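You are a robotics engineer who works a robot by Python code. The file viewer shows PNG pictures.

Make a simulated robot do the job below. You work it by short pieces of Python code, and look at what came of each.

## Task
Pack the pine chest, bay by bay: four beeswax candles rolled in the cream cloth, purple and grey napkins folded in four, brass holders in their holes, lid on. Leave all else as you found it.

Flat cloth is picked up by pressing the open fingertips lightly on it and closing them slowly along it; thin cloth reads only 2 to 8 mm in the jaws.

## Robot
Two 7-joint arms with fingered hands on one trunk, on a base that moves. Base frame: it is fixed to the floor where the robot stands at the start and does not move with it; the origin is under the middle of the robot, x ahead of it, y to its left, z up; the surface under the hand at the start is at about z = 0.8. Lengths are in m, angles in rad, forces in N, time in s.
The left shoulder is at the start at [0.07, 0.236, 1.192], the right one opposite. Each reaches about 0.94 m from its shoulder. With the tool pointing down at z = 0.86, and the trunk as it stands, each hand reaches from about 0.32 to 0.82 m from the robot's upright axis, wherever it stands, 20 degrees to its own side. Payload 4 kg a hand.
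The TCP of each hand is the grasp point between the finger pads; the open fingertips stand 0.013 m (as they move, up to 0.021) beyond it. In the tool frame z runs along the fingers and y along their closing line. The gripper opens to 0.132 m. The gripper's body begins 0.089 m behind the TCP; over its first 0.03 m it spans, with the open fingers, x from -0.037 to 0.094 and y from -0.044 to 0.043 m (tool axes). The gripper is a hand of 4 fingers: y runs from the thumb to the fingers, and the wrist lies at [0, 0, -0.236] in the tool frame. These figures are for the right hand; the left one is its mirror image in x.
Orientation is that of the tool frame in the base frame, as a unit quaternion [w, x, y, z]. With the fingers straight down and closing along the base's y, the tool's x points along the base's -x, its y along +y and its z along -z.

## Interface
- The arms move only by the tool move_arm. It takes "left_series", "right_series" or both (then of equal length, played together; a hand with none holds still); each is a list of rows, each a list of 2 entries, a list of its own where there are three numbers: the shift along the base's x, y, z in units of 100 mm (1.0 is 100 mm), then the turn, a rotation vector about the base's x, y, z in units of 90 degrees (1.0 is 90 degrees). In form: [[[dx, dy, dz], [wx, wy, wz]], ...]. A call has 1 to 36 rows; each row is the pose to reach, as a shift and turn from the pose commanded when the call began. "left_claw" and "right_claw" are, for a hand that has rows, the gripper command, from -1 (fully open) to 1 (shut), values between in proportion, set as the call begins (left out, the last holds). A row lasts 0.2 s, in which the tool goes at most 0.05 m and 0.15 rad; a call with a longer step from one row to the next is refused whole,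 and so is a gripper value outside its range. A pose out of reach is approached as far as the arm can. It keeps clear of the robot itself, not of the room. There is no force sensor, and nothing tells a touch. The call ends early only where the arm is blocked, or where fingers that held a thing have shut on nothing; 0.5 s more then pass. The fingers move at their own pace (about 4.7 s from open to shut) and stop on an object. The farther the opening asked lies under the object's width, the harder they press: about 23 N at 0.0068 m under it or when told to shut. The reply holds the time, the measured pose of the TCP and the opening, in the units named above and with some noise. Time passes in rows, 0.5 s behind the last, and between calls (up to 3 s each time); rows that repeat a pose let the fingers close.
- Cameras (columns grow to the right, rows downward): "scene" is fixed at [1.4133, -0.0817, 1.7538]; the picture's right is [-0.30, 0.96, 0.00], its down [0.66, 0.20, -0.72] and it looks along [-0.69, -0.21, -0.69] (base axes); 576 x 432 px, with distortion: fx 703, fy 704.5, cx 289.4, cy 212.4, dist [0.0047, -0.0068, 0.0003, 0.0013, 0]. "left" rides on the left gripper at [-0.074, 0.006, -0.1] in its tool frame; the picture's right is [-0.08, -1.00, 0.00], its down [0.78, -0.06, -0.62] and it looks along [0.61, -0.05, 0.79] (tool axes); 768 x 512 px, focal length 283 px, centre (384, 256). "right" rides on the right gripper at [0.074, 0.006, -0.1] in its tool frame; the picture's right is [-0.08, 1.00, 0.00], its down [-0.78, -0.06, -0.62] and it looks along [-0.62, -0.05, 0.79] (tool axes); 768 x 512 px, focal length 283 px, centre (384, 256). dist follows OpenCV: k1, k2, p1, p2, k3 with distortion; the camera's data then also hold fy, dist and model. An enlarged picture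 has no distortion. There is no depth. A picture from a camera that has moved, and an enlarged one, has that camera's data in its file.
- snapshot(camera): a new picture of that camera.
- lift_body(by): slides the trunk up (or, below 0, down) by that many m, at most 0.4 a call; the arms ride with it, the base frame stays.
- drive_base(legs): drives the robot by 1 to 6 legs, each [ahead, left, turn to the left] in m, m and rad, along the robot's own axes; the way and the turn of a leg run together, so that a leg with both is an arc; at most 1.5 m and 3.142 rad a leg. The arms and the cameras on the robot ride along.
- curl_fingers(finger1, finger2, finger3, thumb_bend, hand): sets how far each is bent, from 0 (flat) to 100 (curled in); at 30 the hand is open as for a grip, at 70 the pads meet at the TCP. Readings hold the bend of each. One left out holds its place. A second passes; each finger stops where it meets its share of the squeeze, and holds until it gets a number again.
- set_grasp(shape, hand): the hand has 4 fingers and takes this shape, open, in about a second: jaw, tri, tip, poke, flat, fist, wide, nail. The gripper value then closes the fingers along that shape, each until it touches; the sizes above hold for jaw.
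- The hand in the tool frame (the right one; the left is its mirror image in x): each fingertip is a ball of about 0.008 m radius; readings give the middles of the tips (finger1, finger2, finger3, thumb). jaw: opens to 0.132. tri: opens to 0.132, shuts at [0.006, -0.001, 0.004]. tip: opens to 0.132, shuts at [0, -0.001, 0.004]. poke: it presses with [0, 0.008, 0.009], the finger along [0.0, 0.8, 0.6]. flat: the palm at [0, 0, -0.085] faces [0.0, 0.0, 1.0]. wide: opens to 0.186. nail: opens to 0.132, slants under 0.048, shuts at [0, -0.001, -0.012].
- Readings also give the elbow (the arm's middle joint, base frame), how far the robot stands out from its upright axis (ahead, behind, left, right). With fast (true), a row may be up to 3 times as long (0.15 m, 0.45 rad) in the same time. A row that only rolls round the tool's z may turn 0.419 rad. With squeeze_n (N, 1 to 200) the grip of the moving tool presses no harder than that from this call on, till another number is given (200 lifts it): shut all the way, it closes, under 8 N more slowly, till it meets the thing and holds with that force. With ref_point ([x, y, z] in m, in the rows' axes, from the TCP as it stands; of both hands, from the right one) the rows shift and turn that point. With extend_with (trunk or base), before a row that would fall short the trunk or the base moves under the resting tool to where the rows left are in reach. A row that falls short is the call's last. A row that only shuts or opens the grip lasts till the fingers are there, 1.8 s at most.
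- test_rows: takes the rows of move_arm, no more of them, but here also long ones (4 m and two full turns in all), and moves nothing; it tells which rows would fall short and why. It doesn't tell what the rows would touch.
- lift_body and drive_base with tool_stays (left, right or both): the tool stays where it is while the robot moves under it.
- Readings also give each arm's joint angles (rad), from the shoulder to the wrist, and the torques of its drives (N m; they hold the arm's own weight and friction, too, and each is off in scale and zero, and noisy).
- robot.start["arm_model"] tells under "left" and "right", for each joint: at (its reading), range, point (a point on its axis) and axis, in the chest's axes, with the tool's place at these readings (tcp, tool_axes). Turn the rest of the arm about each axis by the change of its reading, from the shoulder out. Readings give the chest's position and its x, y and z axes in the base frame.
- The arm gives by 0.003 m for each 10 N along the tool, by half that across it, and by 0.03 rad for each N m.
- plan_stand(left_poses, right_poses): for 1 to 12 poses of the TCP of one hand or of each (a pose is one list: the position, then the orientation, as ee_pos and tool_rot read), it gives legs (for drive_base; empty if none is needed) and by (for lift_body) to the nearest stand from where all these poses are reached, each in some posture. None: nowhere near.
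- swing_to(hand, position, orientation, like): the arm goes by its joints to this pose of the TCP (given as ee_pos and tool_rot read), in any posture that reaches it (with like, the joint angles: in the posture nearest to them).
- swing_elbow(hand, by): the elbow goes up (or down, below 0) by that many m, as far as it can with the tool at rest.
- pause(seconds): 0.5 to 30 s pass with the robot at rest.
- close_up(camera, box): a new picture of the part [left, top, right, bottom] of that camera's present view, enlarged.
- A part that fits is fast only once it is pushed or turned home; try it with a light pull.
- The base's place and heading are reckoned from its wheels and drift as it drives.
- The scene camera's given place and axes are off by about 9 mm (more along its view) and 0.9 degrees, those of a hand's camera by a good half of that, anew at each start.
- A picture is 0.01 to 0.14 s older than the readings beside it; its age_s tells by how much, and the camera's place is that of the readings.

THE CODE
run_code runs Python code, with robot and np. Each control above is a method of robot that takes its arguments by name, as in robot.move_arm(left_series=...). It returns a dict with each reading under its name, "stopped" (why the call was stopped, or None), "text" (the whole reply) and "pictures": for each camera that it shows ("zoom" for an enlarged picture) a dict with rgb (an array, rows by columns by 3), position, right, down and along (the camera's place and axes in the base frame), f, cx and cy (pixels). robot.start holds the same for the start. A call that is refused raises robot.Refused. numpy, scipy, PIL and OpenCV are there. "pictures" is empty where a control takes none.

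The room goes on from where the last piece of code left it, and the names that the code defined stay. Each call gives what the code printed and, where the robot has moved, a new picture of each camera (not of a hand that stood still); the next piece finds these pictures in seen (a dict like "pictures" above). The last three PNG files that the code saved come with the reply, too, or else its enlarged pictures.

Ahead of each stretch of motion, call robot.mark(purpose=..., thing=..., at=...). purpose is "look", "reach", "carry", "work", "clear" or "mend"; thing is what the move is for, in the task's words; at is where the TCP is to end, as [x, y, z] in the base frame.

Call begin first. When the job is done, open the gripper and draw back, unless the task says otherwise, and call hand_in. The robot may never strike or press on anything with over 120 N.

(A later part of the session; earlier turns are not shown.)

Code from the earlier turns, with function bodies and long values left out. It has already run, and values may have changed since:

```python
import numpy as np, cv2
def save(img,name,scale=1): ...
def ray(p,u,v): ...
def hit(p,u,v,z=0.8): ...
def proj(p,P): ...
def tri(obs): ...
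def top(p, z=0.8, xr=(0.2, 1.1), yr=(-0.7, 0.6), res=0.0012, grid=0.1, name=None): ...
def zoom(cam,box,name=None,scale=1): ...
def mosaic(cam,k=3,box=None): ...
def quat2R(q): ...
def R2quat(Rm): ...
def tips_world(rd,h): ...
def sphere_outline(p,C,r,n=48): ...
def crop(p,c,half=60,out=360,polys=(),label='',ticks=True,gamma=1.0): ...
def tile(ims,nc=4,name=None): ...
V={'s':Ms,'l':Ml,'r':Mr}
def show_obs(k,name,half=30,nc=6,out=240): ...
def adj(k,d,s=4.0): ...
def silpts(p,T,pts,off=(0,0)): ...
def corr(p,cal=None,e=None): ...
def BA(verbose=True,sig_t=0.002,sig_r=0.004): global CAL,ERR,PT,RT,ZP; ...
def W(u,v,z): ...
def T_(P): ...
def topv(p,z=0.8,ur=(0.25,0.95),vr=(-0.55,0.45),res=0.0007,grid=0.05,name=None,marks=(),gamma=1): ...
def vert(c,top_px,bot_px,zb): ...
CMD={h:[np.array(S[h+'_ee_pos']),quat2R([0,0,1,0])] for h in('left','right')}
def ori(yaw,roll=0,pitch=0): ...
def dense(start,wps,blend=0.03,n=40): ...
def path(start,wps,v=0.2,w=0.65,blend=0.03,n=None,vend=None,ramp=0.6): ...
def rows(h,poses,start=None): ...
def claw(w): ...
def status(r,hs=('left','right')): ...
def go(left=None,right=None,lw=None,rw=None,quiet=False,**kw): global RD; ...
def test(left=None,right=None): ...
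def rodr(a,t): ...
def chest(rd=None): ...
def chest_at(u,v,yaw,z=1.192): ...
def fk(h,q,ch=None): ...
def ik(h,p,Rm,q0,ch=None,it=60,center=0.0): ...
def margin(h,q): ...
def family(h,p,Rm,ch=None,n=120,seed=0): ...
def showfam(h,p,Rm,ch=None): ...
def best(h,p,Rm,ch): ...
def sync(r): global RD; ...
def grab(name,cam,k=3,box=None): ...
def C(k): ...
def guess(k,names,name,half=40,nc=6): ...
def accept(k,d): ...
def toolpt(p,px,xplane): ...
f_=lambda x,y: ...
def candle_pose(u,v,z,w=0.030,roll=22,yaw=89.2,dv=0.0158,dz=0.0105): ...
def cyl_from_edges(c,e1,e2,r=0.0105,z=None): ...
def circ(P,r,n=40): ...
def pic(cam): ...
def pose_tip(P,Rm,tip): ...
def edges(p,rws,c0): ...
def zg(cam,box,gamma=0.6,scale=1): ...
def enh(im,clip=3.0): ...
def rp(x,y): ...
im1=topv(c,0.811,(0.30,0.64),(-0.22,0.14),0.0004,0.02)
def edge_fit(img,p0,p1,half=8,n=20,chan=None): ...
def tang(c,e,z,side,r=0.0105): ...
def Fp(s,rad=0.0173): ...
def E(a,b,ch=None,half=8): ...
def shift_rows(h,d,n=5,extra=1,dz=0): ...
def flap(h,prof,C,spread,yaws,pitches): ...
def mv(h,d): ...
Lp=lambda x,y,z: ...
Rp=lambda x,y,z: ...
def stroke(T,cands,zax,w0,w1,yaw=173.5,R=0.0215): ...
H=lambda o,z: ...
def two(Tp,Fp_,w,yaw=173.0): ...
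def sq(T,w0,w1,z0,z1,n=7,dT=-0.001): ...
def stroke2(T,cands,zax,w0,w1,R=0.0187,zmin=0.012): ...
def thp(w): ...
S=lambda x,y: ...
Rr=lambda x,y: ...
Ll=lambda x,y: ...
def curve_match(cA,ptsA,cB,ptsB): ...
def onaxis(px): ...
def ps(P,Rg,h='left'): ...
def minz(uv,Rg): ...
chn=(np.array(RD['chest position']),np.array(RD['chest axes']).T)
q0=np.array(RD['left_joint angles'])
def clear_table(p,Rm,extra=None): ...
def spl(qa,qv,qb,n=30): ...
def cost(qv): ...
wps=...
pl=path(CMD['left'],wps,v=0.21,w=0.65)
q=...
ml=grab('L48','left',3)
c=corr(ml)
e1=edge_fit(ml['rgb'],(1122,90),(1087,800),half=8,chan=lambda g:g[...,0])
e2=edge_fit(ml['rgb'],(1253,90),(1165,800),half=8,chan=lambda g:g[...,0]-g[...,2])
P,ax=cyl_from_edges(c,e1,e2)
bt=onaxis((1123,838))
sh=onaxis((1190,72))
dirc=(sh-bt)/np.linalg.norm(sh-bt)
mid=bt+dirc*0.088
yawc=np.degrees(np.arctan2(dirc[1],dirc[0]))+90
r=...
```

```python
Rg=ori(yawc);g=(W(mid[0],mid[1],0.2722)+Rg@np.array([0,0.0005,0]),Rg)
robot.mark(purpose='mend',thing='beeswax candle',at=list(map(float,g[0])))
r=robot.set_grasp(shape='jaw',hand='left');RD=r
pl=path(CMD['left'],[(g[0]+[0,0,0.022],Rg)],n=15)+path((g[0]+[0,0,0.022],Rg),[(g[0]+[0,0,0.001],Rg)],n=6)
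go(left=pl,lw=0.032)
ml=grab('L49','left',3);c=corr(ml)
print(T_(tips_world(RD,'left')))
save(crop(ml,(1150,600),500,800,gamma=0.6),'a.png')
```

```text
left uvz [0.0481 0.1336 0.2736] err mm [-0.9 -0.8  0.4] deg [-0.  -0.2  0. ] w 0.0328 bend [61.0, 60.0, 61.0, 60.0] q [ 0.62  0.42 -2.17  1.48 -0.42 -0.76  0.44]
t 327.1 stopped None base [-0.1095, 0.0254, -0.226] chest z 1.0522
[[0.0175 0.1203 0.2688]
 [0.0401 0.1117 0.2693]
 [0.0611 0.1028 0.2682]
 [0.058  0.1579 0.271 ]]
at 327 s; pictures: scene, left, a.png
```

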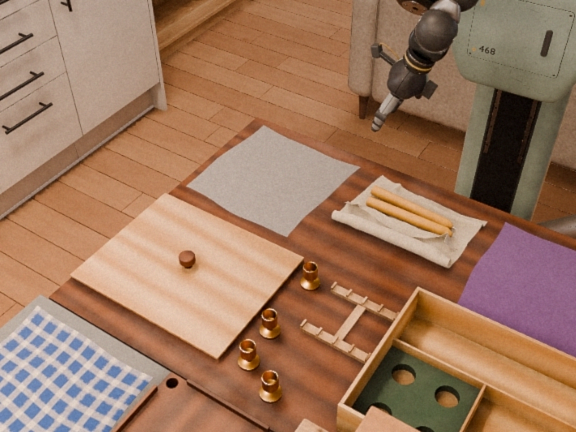

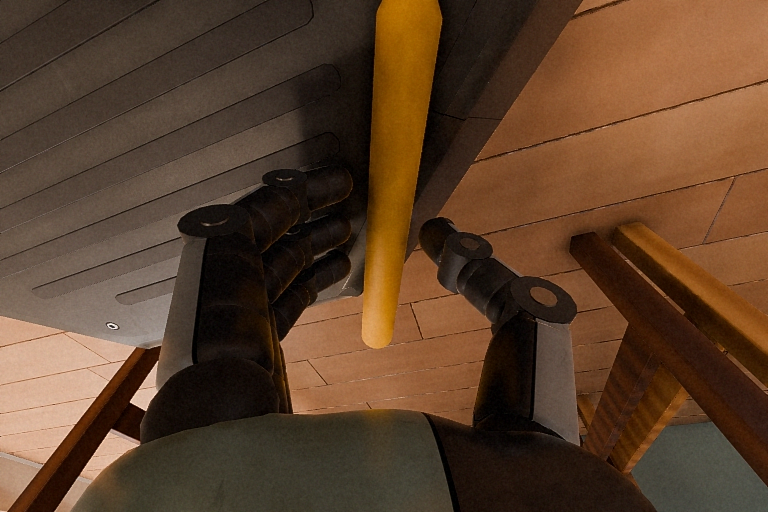

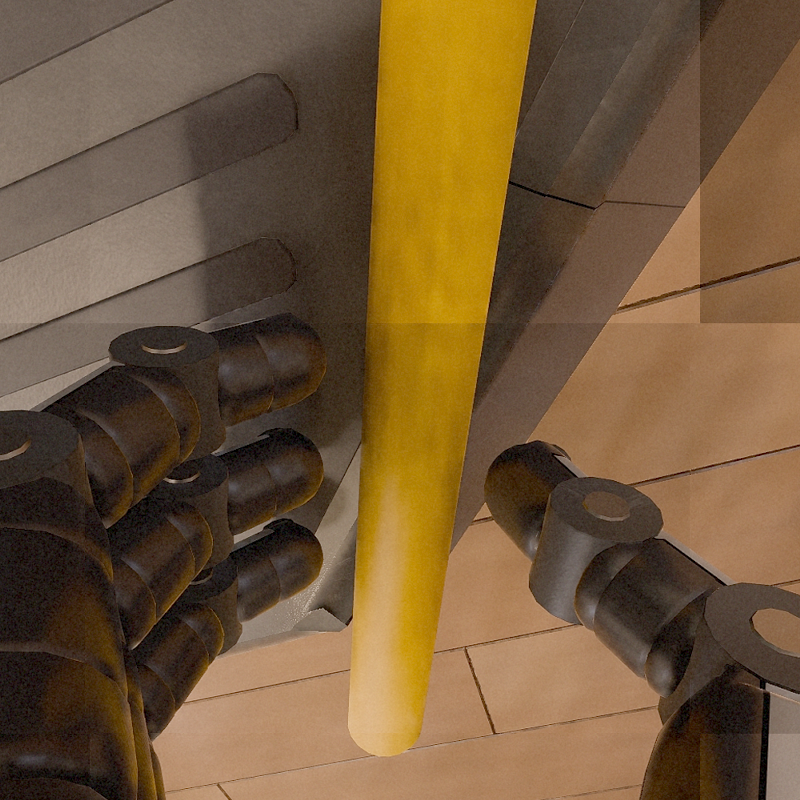

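```python
k=1000/800
def E(a,b,ch=None,half=8): return edge_fit(ml['rgb'],(650+a[0]*k,100+a[1]*k),(650+b[0]*k,100+b[1]*k),half=half,chan=ch)
e1=E((381,5),(350,690),lambda g:g[...,0]-g[...,2]);e2=E((536,5),(428,690),lambda g:g[...,0]-g[...,2])
P,ax=cyl_from_edges(c,e1,e2)
bt2=onaxis((650+385*k,100+728*k));print(bt2,T_(ax));mid2=bt2+T_(ax)*np.sign(T_(ax)@dirc)*0.088;print(mid2)
print('in tool',quat2R(RD['left_tool_rot']).T@(W(*mid2)-np.array(RD['left_ee_pos'])))
for z in(0.2715,0.271,0.2705,0.27):
    r=robot.test_rows(left_series=rows('left',[(CMD['left'][0]*[1,1,0]+[0,0,z],Rg)]));print(z,r['text'].split('\n')[0][:120])
save(crop(ml,(1150,600),500,500,polys=[e1,e2],gamma=0.6),'a.png')
```

```text
[0.1335 0.1017 0.2629] [-0.9312  0.3644  0.009 ]
[0.0516 0.1338 0.2637]
in tool [ 0.0031 -0.0014  0.0099]
0.2715 every row is in reach
0.271 every row is in reach
0.2705 every row is in reach
0.27 left hand would fall short: row 1 (row 1: the arm would meet the robot's body; short by 0.003 m and 0.0 rad; no clear po
at 327 s; pictures: scene, a.png
```

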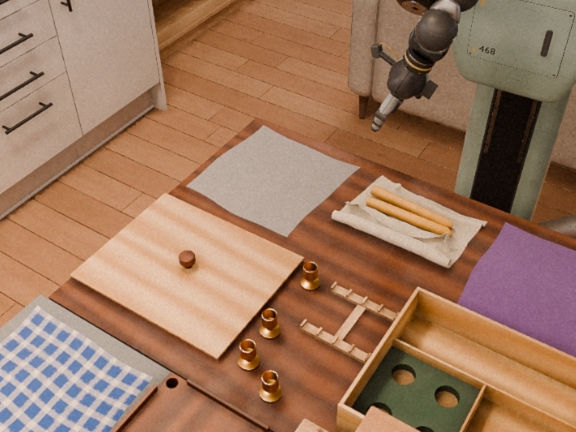

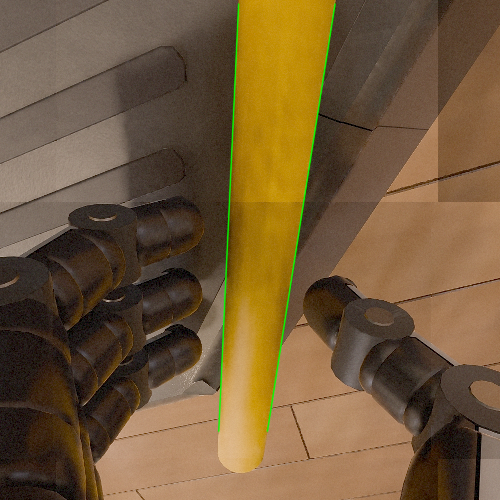

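```python
g=(CMD['left'][0]*[1,1,0]+[0,0,0.2706]+Rg@np.array([0.002,-0.0004,0]),Rg)
go(left=[g,g],quiet=True)
go(left=[g],lw=0,squeeze_n=10)
print(T_(tips_world(RD,'left')))
go(left=path(g,[(g[0]+[0,0,0.03],Rg)],v=0.05))
ml=grab('L50','left',3);c=corr(ml)
save(crop(ml,(1150,600),500,800,gamma=0.6),'a.png')
```

```text
left uvz [0.0485 0.1338 0.274 ] err mm [-2.5 -0.3  3.4] deg [-0.  -0.2  0. ] w 0.016 bend [65.0, 65.0, 65.0, 65.0] q [ 0.62  0.42 -2.17  1.48 -0.42 -0.76  0.44]
t 329.0 stopped None base [-0.1095, 0.0254, -0.226] chest z 1.0522
[[0.0211 0.1272 0.2674]
 [0.0422 0.1185 0.2691]
 [0.0639 0.1104 0.269 ]
 [0.0545 0.1497 0.2716]]
left uvz [0.0486 0.134  0.3032] err mm [-2.5 -0.1  2.6] deg [-0.  -0.3  0. ] w 0.016 bend [65.0, 65.0, 66.0, 65.0] q [ 0.67  0.46 -2.16  1.61 -0.48 -0.82  0.49]
t 330.4 stopped None base [-0.1095, 0.0254, -0.226] chest z 1.0515
at 330 s; pictures: scene, left, a.png
```

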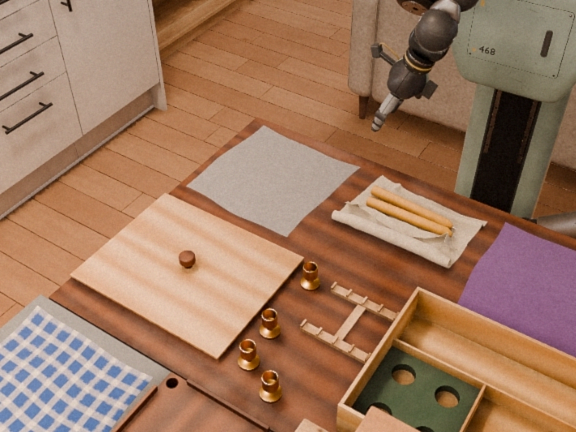

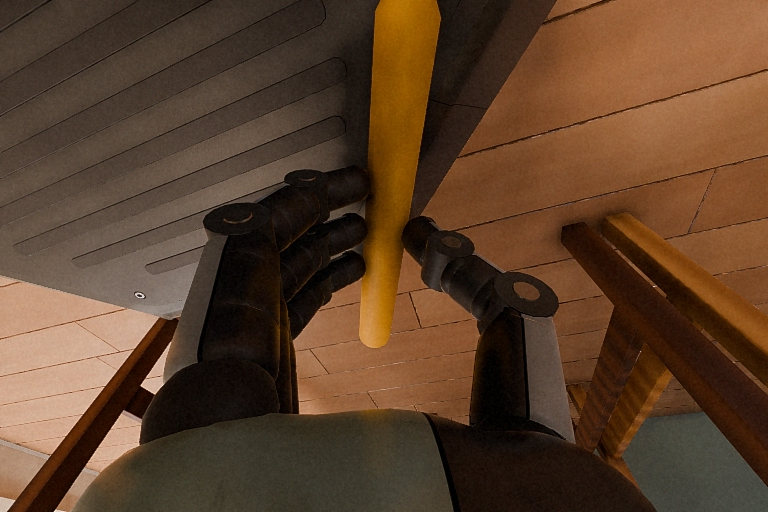

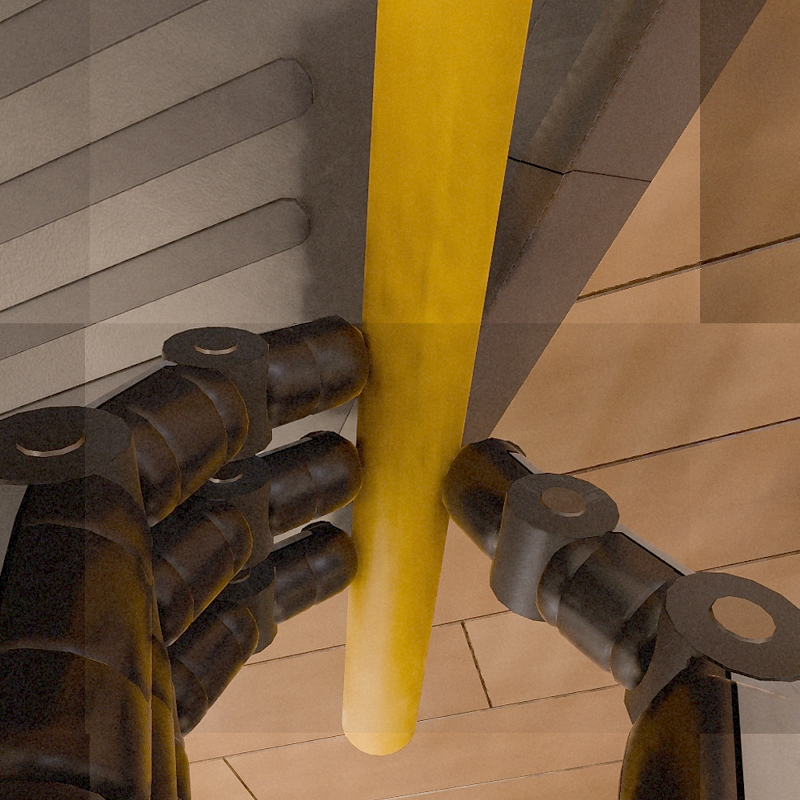

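```python
CMD['left']=[np.array(RD['left_ee_pos']),quat2R(RD['left_tool_rot'])]
def in_hand(h='left',name='tmp'):
    global c,P,ax,ml
    ml=grab(name,h,3,[300,0,480,400]);c=corr(ml)
    f=lambda g:g[...,0]-g[...,2]
    e1=edge_fit(ml['rgb'],((373-300)*3,30*3),((367-300)*3,155*3),half=14,chan=f);e2=edge_fit(ml['rgb'],((438-300)*3,30*3),((412-300)*3,205*3),half=14,chan=f)
    P,ax=cyl_from_edges(c,e1,e2);Rt=quat2R(RD[h+'_tool_rot']);p=Rt.T@(P-np.array(RD[h+'_ee_pos']));a=Rt.T@ax
    print('axis in tool',(p-a*p[0]/a[0]).round(4),(a/a[0]).round(3),'w',RD[h+'_width'])
    return e1,e2
e1,e2=in_hand()
save(crop(ml,(270,500),500,500,polys=[e1,e2],gamma=0.6),'a.png')
```

```text
axis in tool [ 0.     -0.0003  0.0094] [1.    0.009 0.003] w 0.016
at 330 s; pictures: a.png
```

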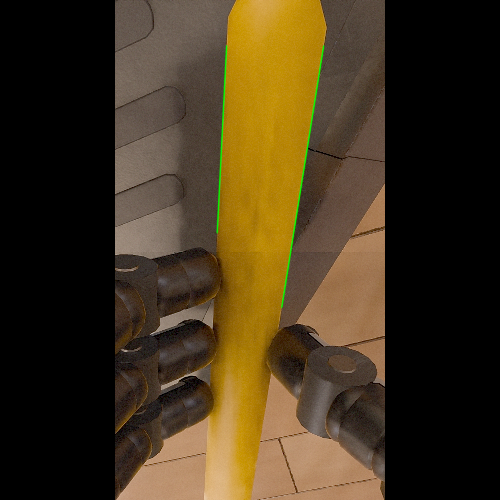

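```python
robot.mark(purpose='mend',thing='beeswax candle',at=list(map(float,W(0.42,0.16,0.90))))
r=robot.lift_body(by=0.14,tool_stays='right');print(r['stopped']);sync(r);status(r)
e1,e2=in_hand()
wl_=[(W(0.10,0.22,0.68),ori(220,12),0.08),(W(0.15,0.24,0.86),ori(195,18),0.06),(W(0.27,0.21,0.91),ori(185,8),0.06),(W(0.42,0.16,0.90),ori(179))]
pl=path(CMD['left'],wl_,v=0.17,w=0.55,ramp=0.9)
pr=path(CMD['right'],[(W(0.40,-0.10,0.90),ori(180,0,8),0.05),(W(0.505,-0.035,0.865),ori(180,3))],v=0.16)
pr=[tuple(CMD['right'])]*(len(pl)-len(pr))+pr
print(len(pl));r=test(left=pl,right=pr)
save(crop(ml,(270,500),500,300,polys=[e1,e2],gamma=0.6),'a.png')
```

```text
None
left uvz [0.0484 0.1336 0.4427] err mm [0. 0. 0.] deg [0. 0. 0.] w 0.0152 bend [66.0, 66.0, 66.0, 66.0] q [ 0.67  0.46 -2.16  1.61 -0.48 -0.82  0.49]
right uvz [ 0.269  -0.168   0.9019] err mm [0. 0. 0.] deg [0. 0. 0.] w 0.0564 bend [1.0, 53.0, 2.0, 53.0] q [ 2.13  0.3  -2.16  2.29 -1.27  0.28  0.3 ]
t 333.0 stopped None base [-0.1095, 0.0254, -0.226] chest z 1.191
axis in tool [ 0.     -0.0006  0.0097] [1.    0.016 0.011] w 0.0152
26
every row is in reach
left fingertips at the last pose, as now bent (base frame): [[0.44, 0.065, 0.896], [0.433, 0.043, 0.896], [0.426, 0.021, 0.896], [0.464, 0.034, 0.897]]
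right fingertips at the last pose, as now bent (base frame): [[0.372, -0.168, 0.883], [0.441, -0.164, 0.862], [0.385, -0.124, 0.883], [0.512, -0.184, 0.859]]
at 333 s; pictures: scene, left, a.png
```

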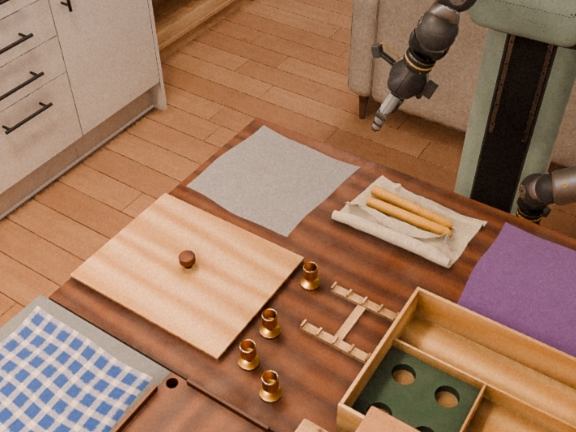

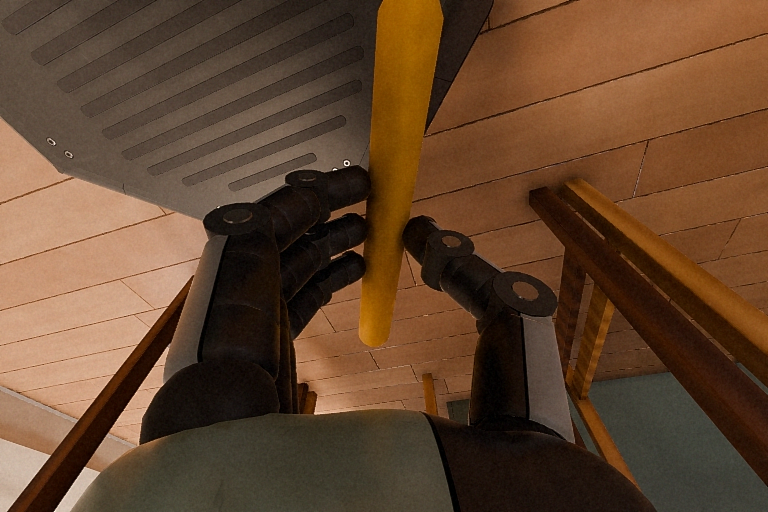

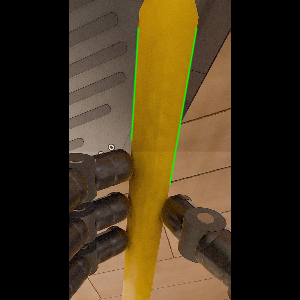

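```python
pl=path(CMD['left'],wl_,v=0.2,w=0.6,ramp=0.8)
pr=path(CMD['right'],[(W(0.40,-0.10,0.90),ori(180,0,8),0.05),(W(0.505,-0.035,0.865),ori(180,3))],v=0.16)
pr=[tuple(CMD['right'])]*(len(pl)-len(pr))+pr
go(left=pl,right=pr,rw=0.03)
e1,e2=in_hand()
mr=grab('R51','right',3);ms=grab('S51','scene',4,[325,170,495,280])
save(topv(corr(mr),0.8115,(0.31,0.55),(-0.18,0.10),0.0003,0.02,marks=[T_(t) for t in tips_world(RD,'right')]),'a.png')
```

```text
left uvz [0.4205 0.1606 0.9005] err mm [0.5 0.6 0.5] deg [0.  0.3 0.2] w 0.0152 bend [66.0, 66.0, 66.0, 66.0] q [ 1.97  0.44 -2.08  1.74 -1.19  0.3  -0.38]
right uvz [ 0.5058 -0.0363  0.8657] err mm [ 0.8 -1.3  0.7] deg [ 0.1  0.1 -0.1] w 0.0296 bend [2.0, 61.0, 1.0, 61.0] q [ 1.87  0.09 -2.2   1.22 -1.11  0.52 -0.37]
t 338.8 stopped None base [-0.1095, 0.0254, -0.226] chest z 1.1914
axis in tool [ 0.     -0.0013  0.0102] [1.    0.019 0.014] w 0.0152
at 339 s; pictures: scene, right, left, a.png
```

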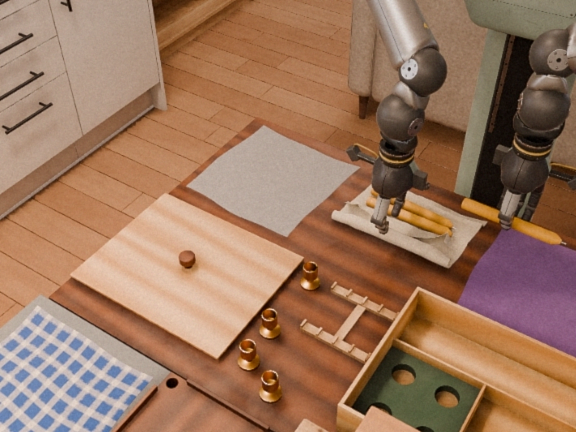

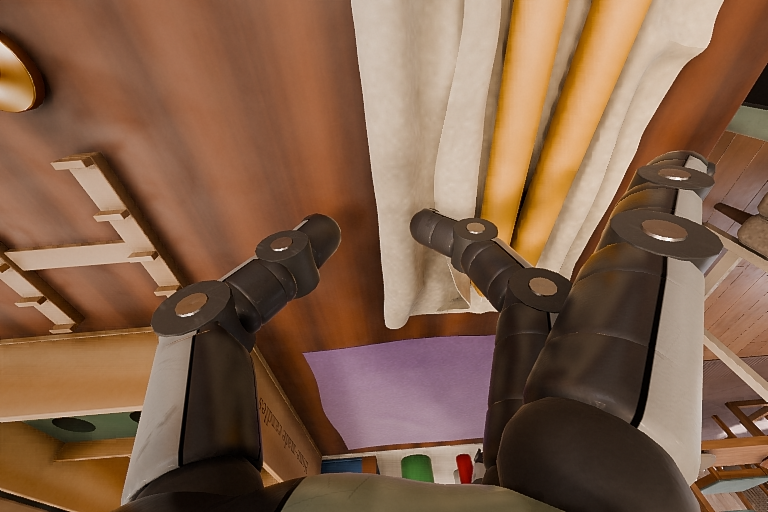

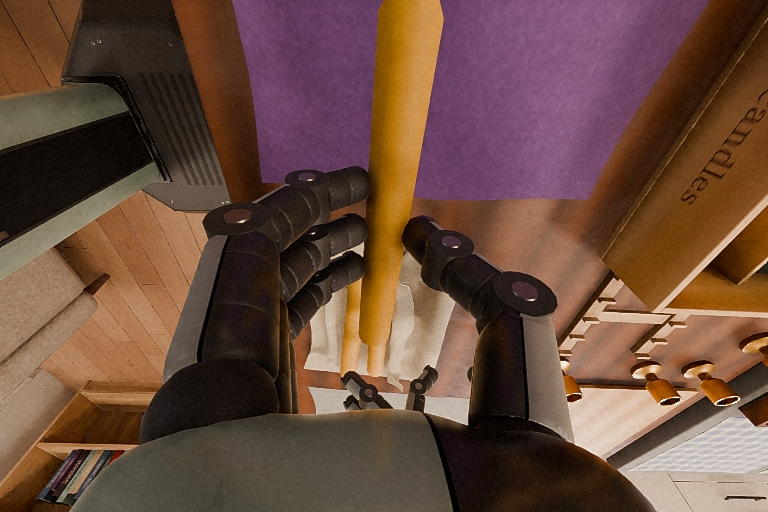

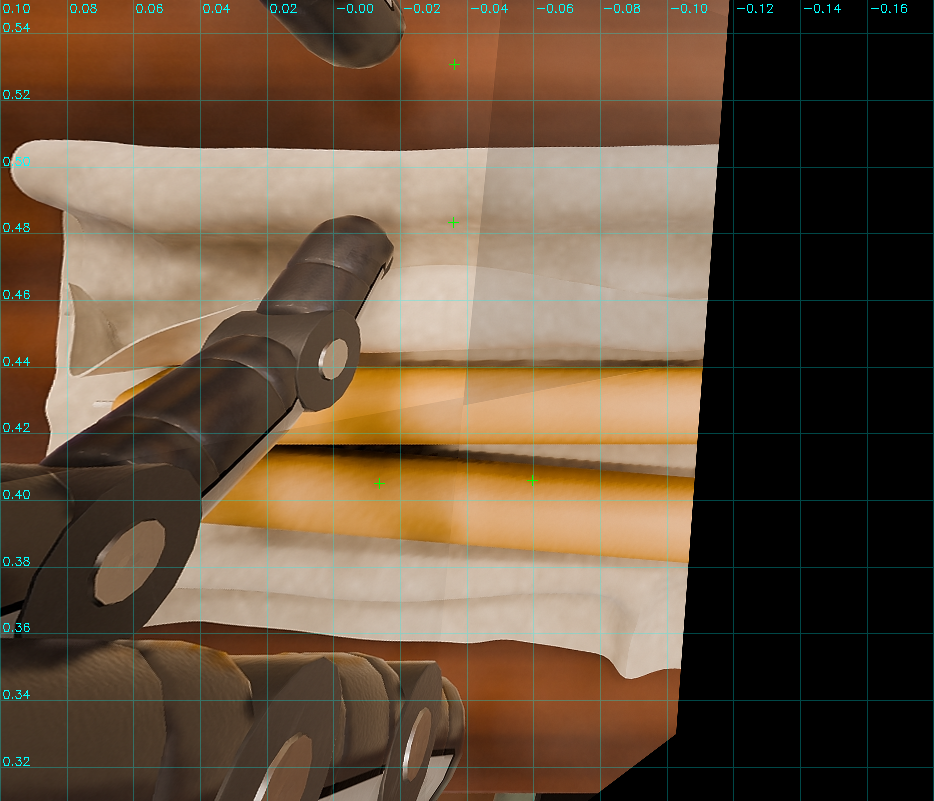

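```python
RR2=ori(180,3);ft=np.array([0,0.022,0.005])
C0=np.array([0.4932,-0.035,0.8115])
def Fp(s,add=0):
    ph=np.radians(130)-s/0.0197
    rad=np.interp(np.degrees(ph),[50,90,105,130],[0.0195,0.0198,0.0193,0.0185])+add
    return pose_tip(W(*(C0+[s+rad*np.cos(ph),0,rad*np.sin(ph)])),RR2,ft)
robot.mark(purpose='mend',thing='cream cloth',at=list(map(float,Fp(0.028)[0])))
p=path(CMD['right'],[(Fp(0,0.008)[0],RR2,0.005),Fp(0)],v=0.06)
p+=[p[-1]]+[Fp(s) for s in (0.001,0.003,0.006,0.009,0.012,0.015,0.018,0.021,0.024,0.0265,0.028)]
e=p[-1];p+=[e,(e[0]+W(0.002,0,0.002),RR2),(e[0]+W(0.005,0,0.008),RR2)]
p+=path(p[-1],[(e[0]+W(0.008,-0.01,0.04),RR2,0.02),(W(0.515,-0.175,0.87),ori(180,0))],v=0.14)
go(right=p)
mr=grab('R52','right',3)
save(topv(corr(mr),0.8115,(0.33,0.57),(-0.20,0.10),0.0003,0.02),'a.png')
save(zg('scene',[325,170,495,280],0.9,1.4),'c.png')
```

```text
right uvz [ 0.5152 -0.1762  0.8701] err mm [ 0.2 -1.2  0.1] deg [ 0.1  0.5 -0. ] w 0.03 bend [2.0, 61.0, 1.0, 61.0] q [ 1.87  0.44 -2.13  1.39 -1.19  0.34 -0.58]
t 345.7 stopped None base [-0.1095, 0.0254, -0.226] chest z 1.1916
at 346 s; pictures: scene, right, a.png, c.png
```

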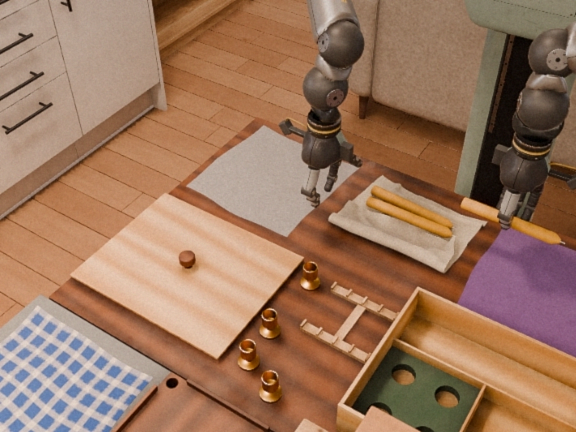

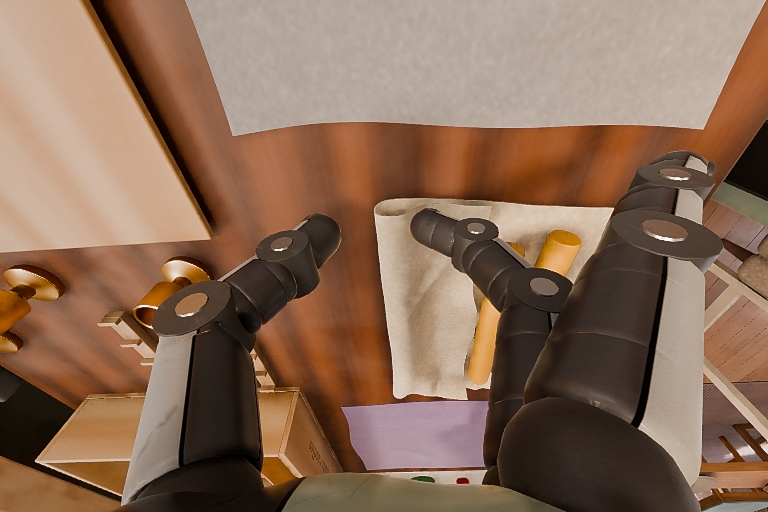

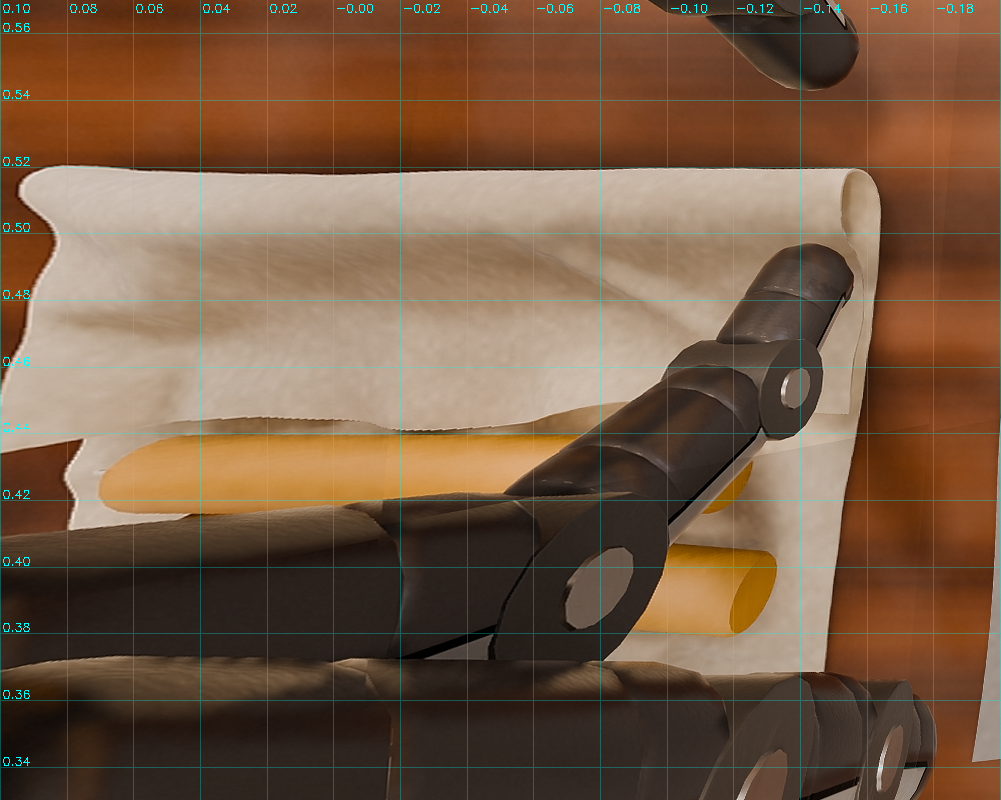

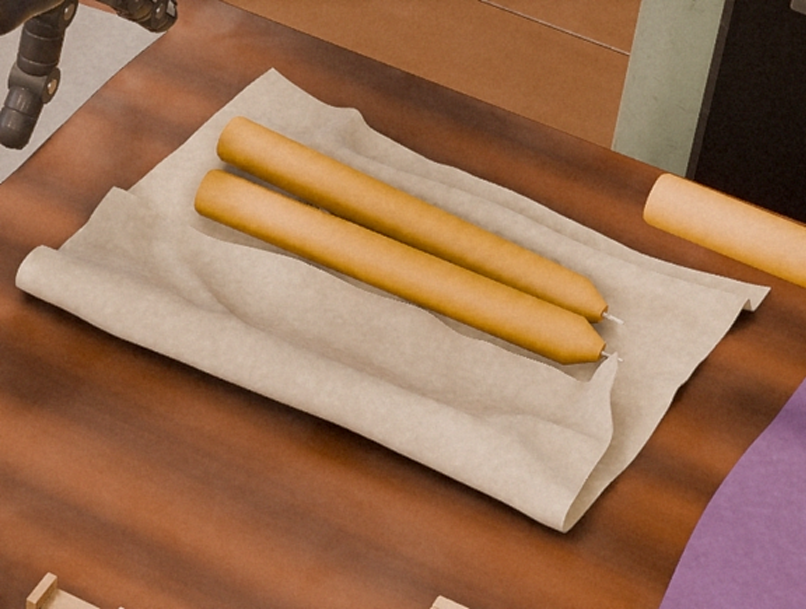

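```python
def roll_rows(C0,d=0.026,press=0.0015,ph0=128):
    def Fp(s,add=0):
        ph=np.radians(ph0)-s/0.0192
        rad=np.interp(np.degrees(ph),[50,90,105,130],[0.0197,0.0200,0.0195,0.0187])+add-press
        return pose_tip(W(*(C0+[s+rad*np.cos(ph),0,rad*np.sin(ph)])),RR2,ft)
    return Fp
Fp=roll_rows(np.array([0.507,-0.035,0.8115]))
robot.mark(purpose='mend',thing='cream cloth',at=list(map(float,Fp(0.026)[0])))
p=path(CMD['right'],[(Fp(0,0.02)[0]+W(0,-0.005,0.01),RR2,0.02),(Fp(0,0.006)[0],RR2,0.003),Fp(0)],v=0.13,vend=(0.03,0.008))
p+=[p[-1]]+[Fp(s) for s in (0.001,0.003,0.006,0.009,0.012,0.015,0.018,0.021,0.0235,0.025)]
e=p[-1];p+=[e,(e[0]+W(0.0015,0,0.002),RR2),(e[0]+W(0.002,0,0.008),RR2),(e[0]+W(-0.004,0,0.015),RR2)]
go(right=p)
mr=grab('R53','right',3)
save(topv(corr(mr),0.8115,(0.35,0.59),(-0.13,0.10),0.0003,0.02,marks=[T_(t) for t in tips_world(RD,'right')]),'a.png')
save(zg('scene',[315,170,495,285],0.9,1.4),'c.png')
```

```text
right uvz [ 0.5608 -0.0356  0.8454] err mm [-0.3 -0.6  0.4] deg [ 0.1  0.2 -0.1] w 0.0296 bend [2.0, 61.0, 1.0, 61.0] q [ 1.71 -0.08 -2.25  0.74 -1.21  0.64 -0.65]
t 352.3 stopped None base [-0.1095, 0.0254, -0.226] chest z 1.1919
at 352 s; pictures: scene, right, a.png, c.png
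```

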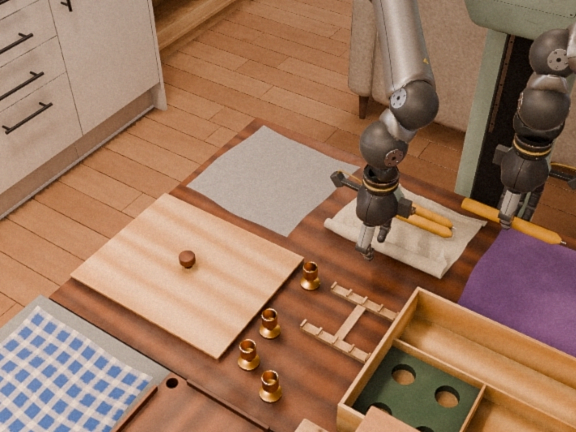

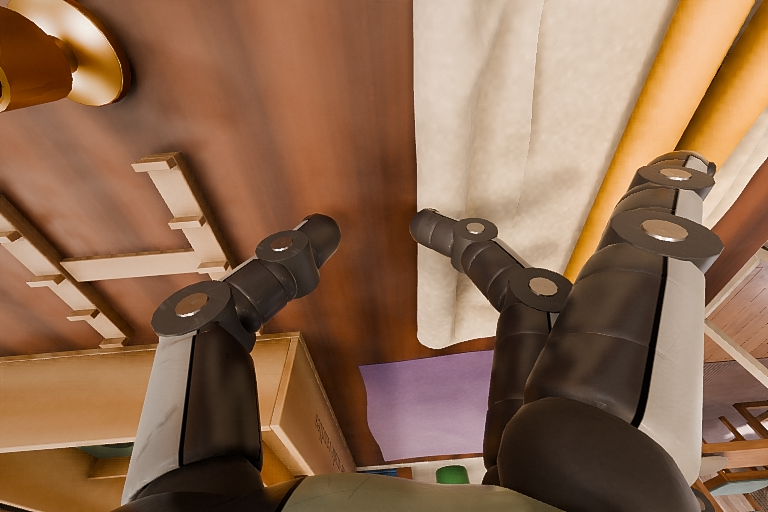

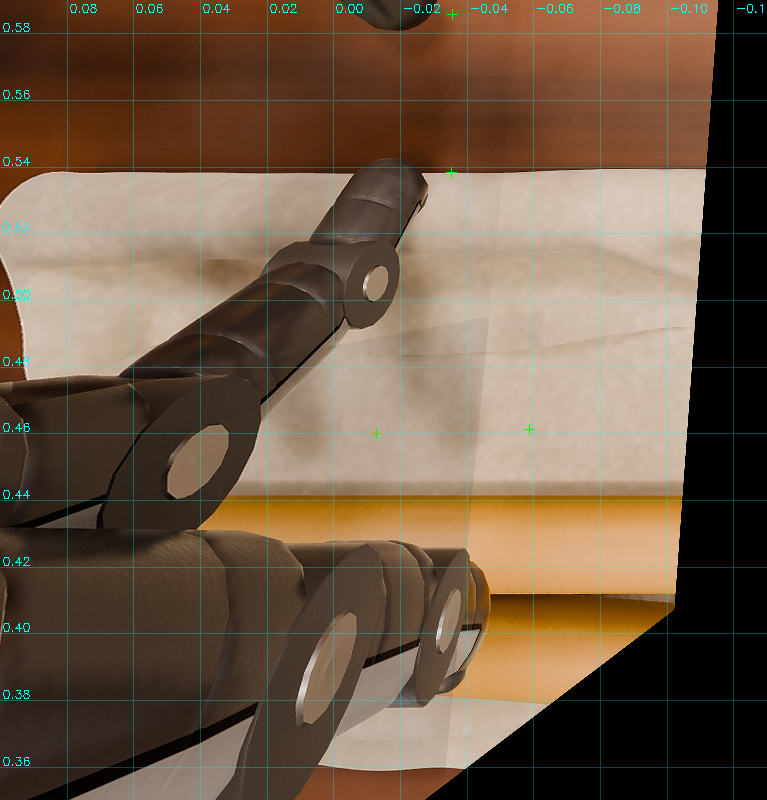

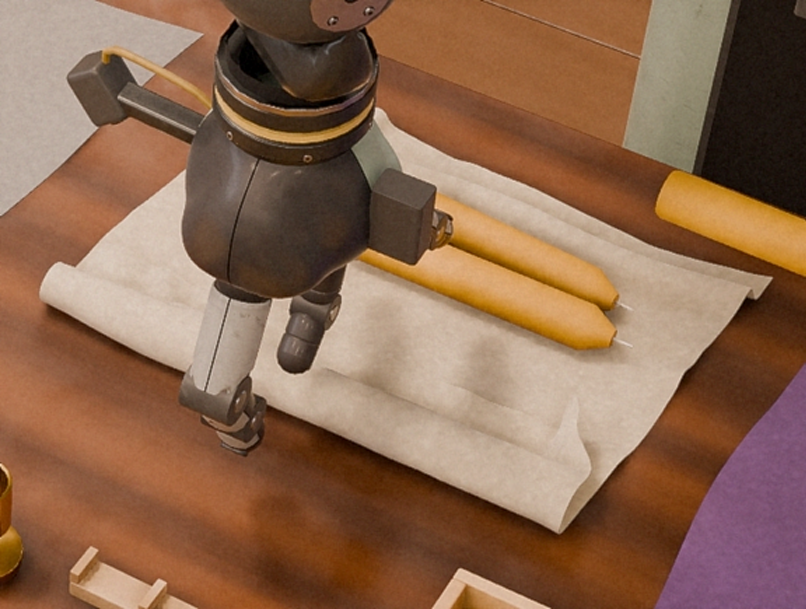

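```python
import inspect
print({h:(T_(CMD[h][0]).round(4)) for h in CMD})
```

```text
{'left': array([0.42, 0.16, 0.9 ]), 'right': array([ 0.5611, -0.035 ,  0.845 ])}
at 352 s; pictures: none, as the robot has not moved
```

```python
ms=grab('s_now','scene',3)
c=corr(ms)
im=topv(c,0.81,(0.28,0.66),(-0.24,0.2),0.0005,0.05)
save(im,'a.png')
save(robot.snapshot(camera='left')['pictures']['left']['rgb'],'b.png',1.3)
save(robot.snapshot(camera='right')['pictures']['right']['rgb'],'c.png',1.3)
in_hand()
```

```text
axis in tool [ 0.     -0.0015  0.0115] [1.    0.022 0.048] w 0.0152
at 352 s; pictures: a.png, b.png, c.png
```

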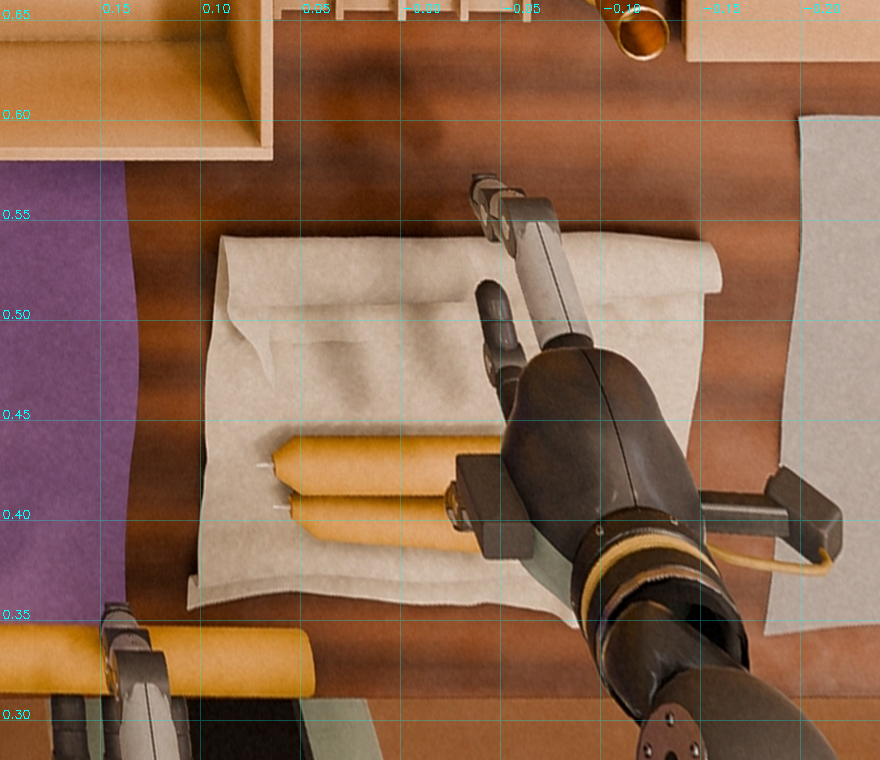

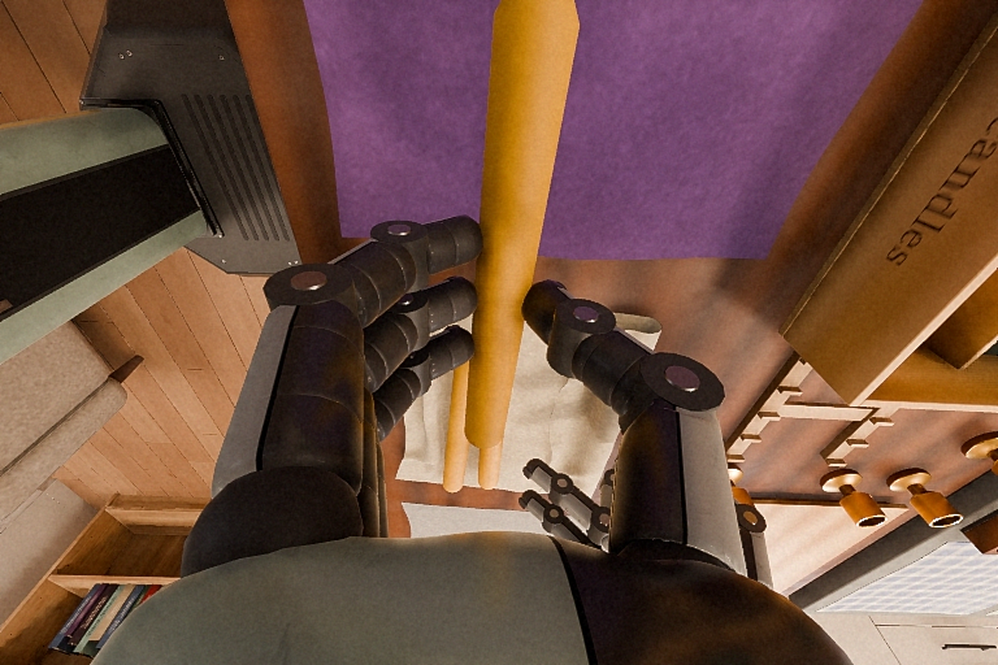

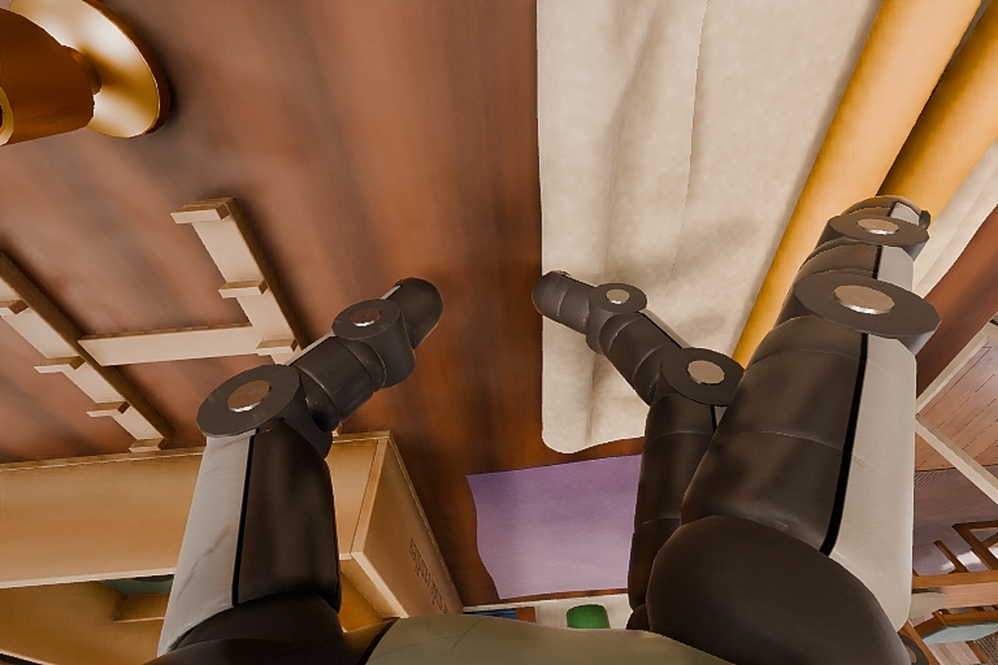

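```python
c=corr(ms)
im=topv(c,0.8885,(0.36,0.48),(0.0,0.30),0.0003,0.02)
im2=topv(c,0.803,(0.44,0.56),(-0.18,0.12),0.0003,0.02)
save(np.vstack([im,im2]),'a.png')
cl=corr(V['tmp'])
ml2=grab('l_now','left',3,[330,200,560,400]);cl=corr(ml2)
save(ml2['rgb'],'b.png')
mr2=grab('r_now','right',2,[350,0,768,400]);cr=corr(mr2)
save(topv(cr,0.803,(0.36,0.56),(-0.18,0.12),0.0003,0.02),'c.png')
print(RD['left_joint angles'],RD['right_joint angles'])
```

```text
[1.972, 0.442, -2.079, 1.742, -1.187, 0.3, -0.374] [1.712, -0.077, -2.248, 0.737, -1.211, 0.637, -0.649]
at 352 s; pictures: a.png, b.png, c.png
```

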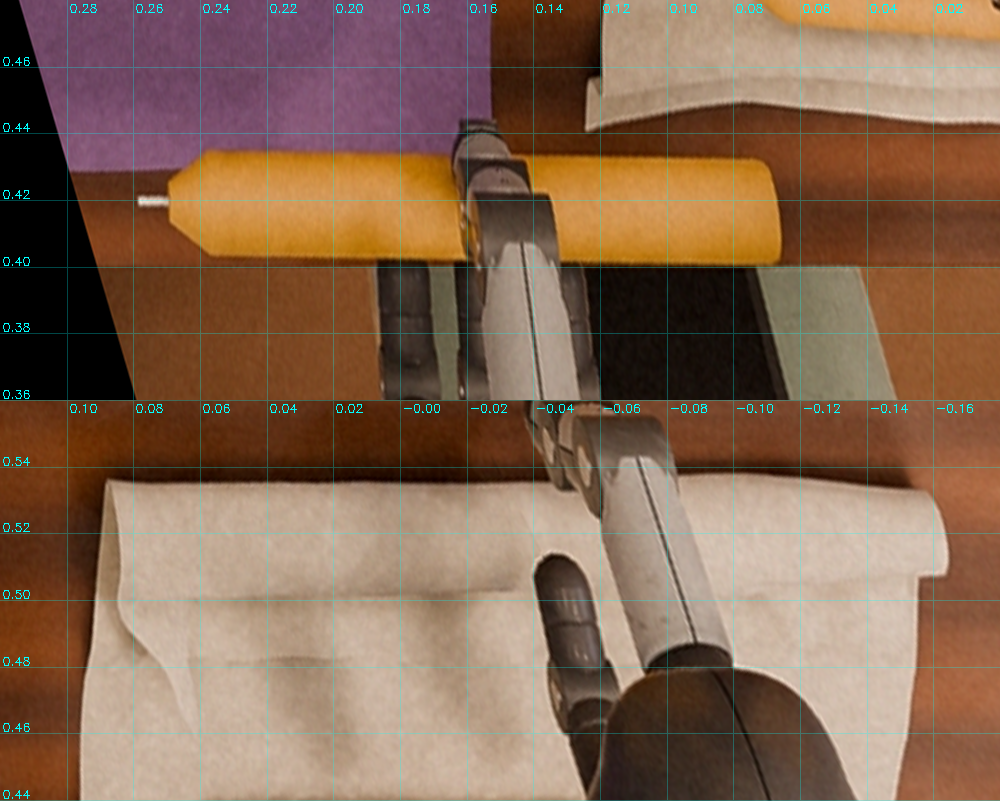

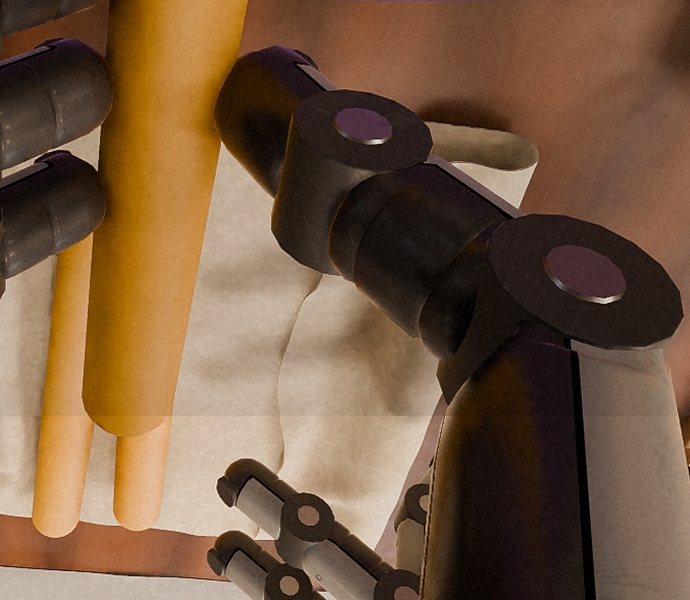

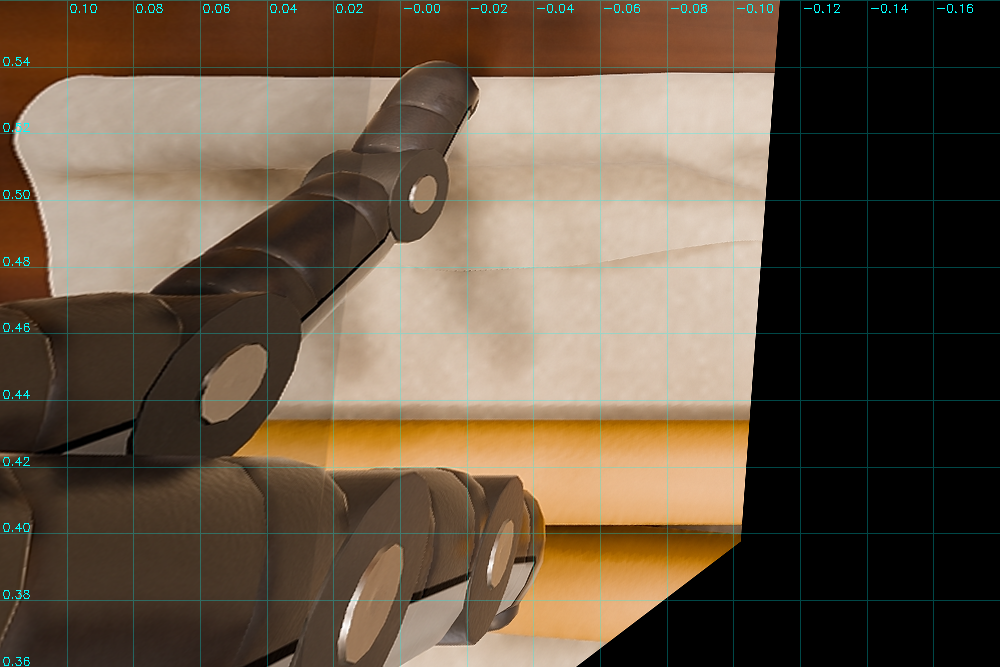

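```python
pr=path(CMD['right'],[(W(0.53,-0.10,0.885),None),(W(0.50,-0.19,0.88),ori(270,0,20))],v=0.2)
pl=path(CMD['left'],[(W(0.462,-0.02,0.885),ori(180),0.04),(W(0.4655,-0.034,0.84),ori(180),0.01),(W(0.4655,-0.034,0.8232),ori(180))],v=0.16,vend=(0.03,0.012))
pl=[CMD['left']]*2+pl
print(len(pr),len(pl))
n=max(len(pr),len(pl))
print([round(T_(pl[min(i,len(pl)-1)][0])[1]-T_(pr[min(i,len(pr)-1)][0])[1],3) for i in range(n)])
r=test(left=pl+[pl[-1]]*(n-len(pl)),right=pr+[pr[-1]]*(n-len(pr)))
```

```text
18 16
[np.float64(0.198), np.float64(0.212), np.float64(0.237), np.float64(0.246), np.float64(0.224), np.float64(0.2), np.float64(0.176), np.float64(0.152), np.float64(0.129), np.float64(0.118), np.float64(0.12), np.float64(0.125), np.float64(0.132), np.float64(0.139), np.float64(0.146), np.float64(0.152), np.float64(0.155), np.float64(0.156)]
left hand would fall short: row 10 (row 10: the arm would meet the other arm; short by 0.017 m and 0.0 rad; the last pose is in reach with the trunk moved by 0.05 m; with extend_with the robot looks for a place from which the rows are in reach)
left fingertips at the last pose, as now bent (base frame): [[0.43, -0.134, 0.819], [0.423, -0.156, 0.819], [0.416, -0.178, 0.819], [0.455, -0.165, 0.82]]
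right fingertips at the last pose, as now bent (base frame): [[0.418, -0.422, 0.898], [0.424, -0.344, 0.876], [0.376, -0.411, 0.883], [0.437, -0.298, 0.877]]
at 352 s; pictures: scene
```

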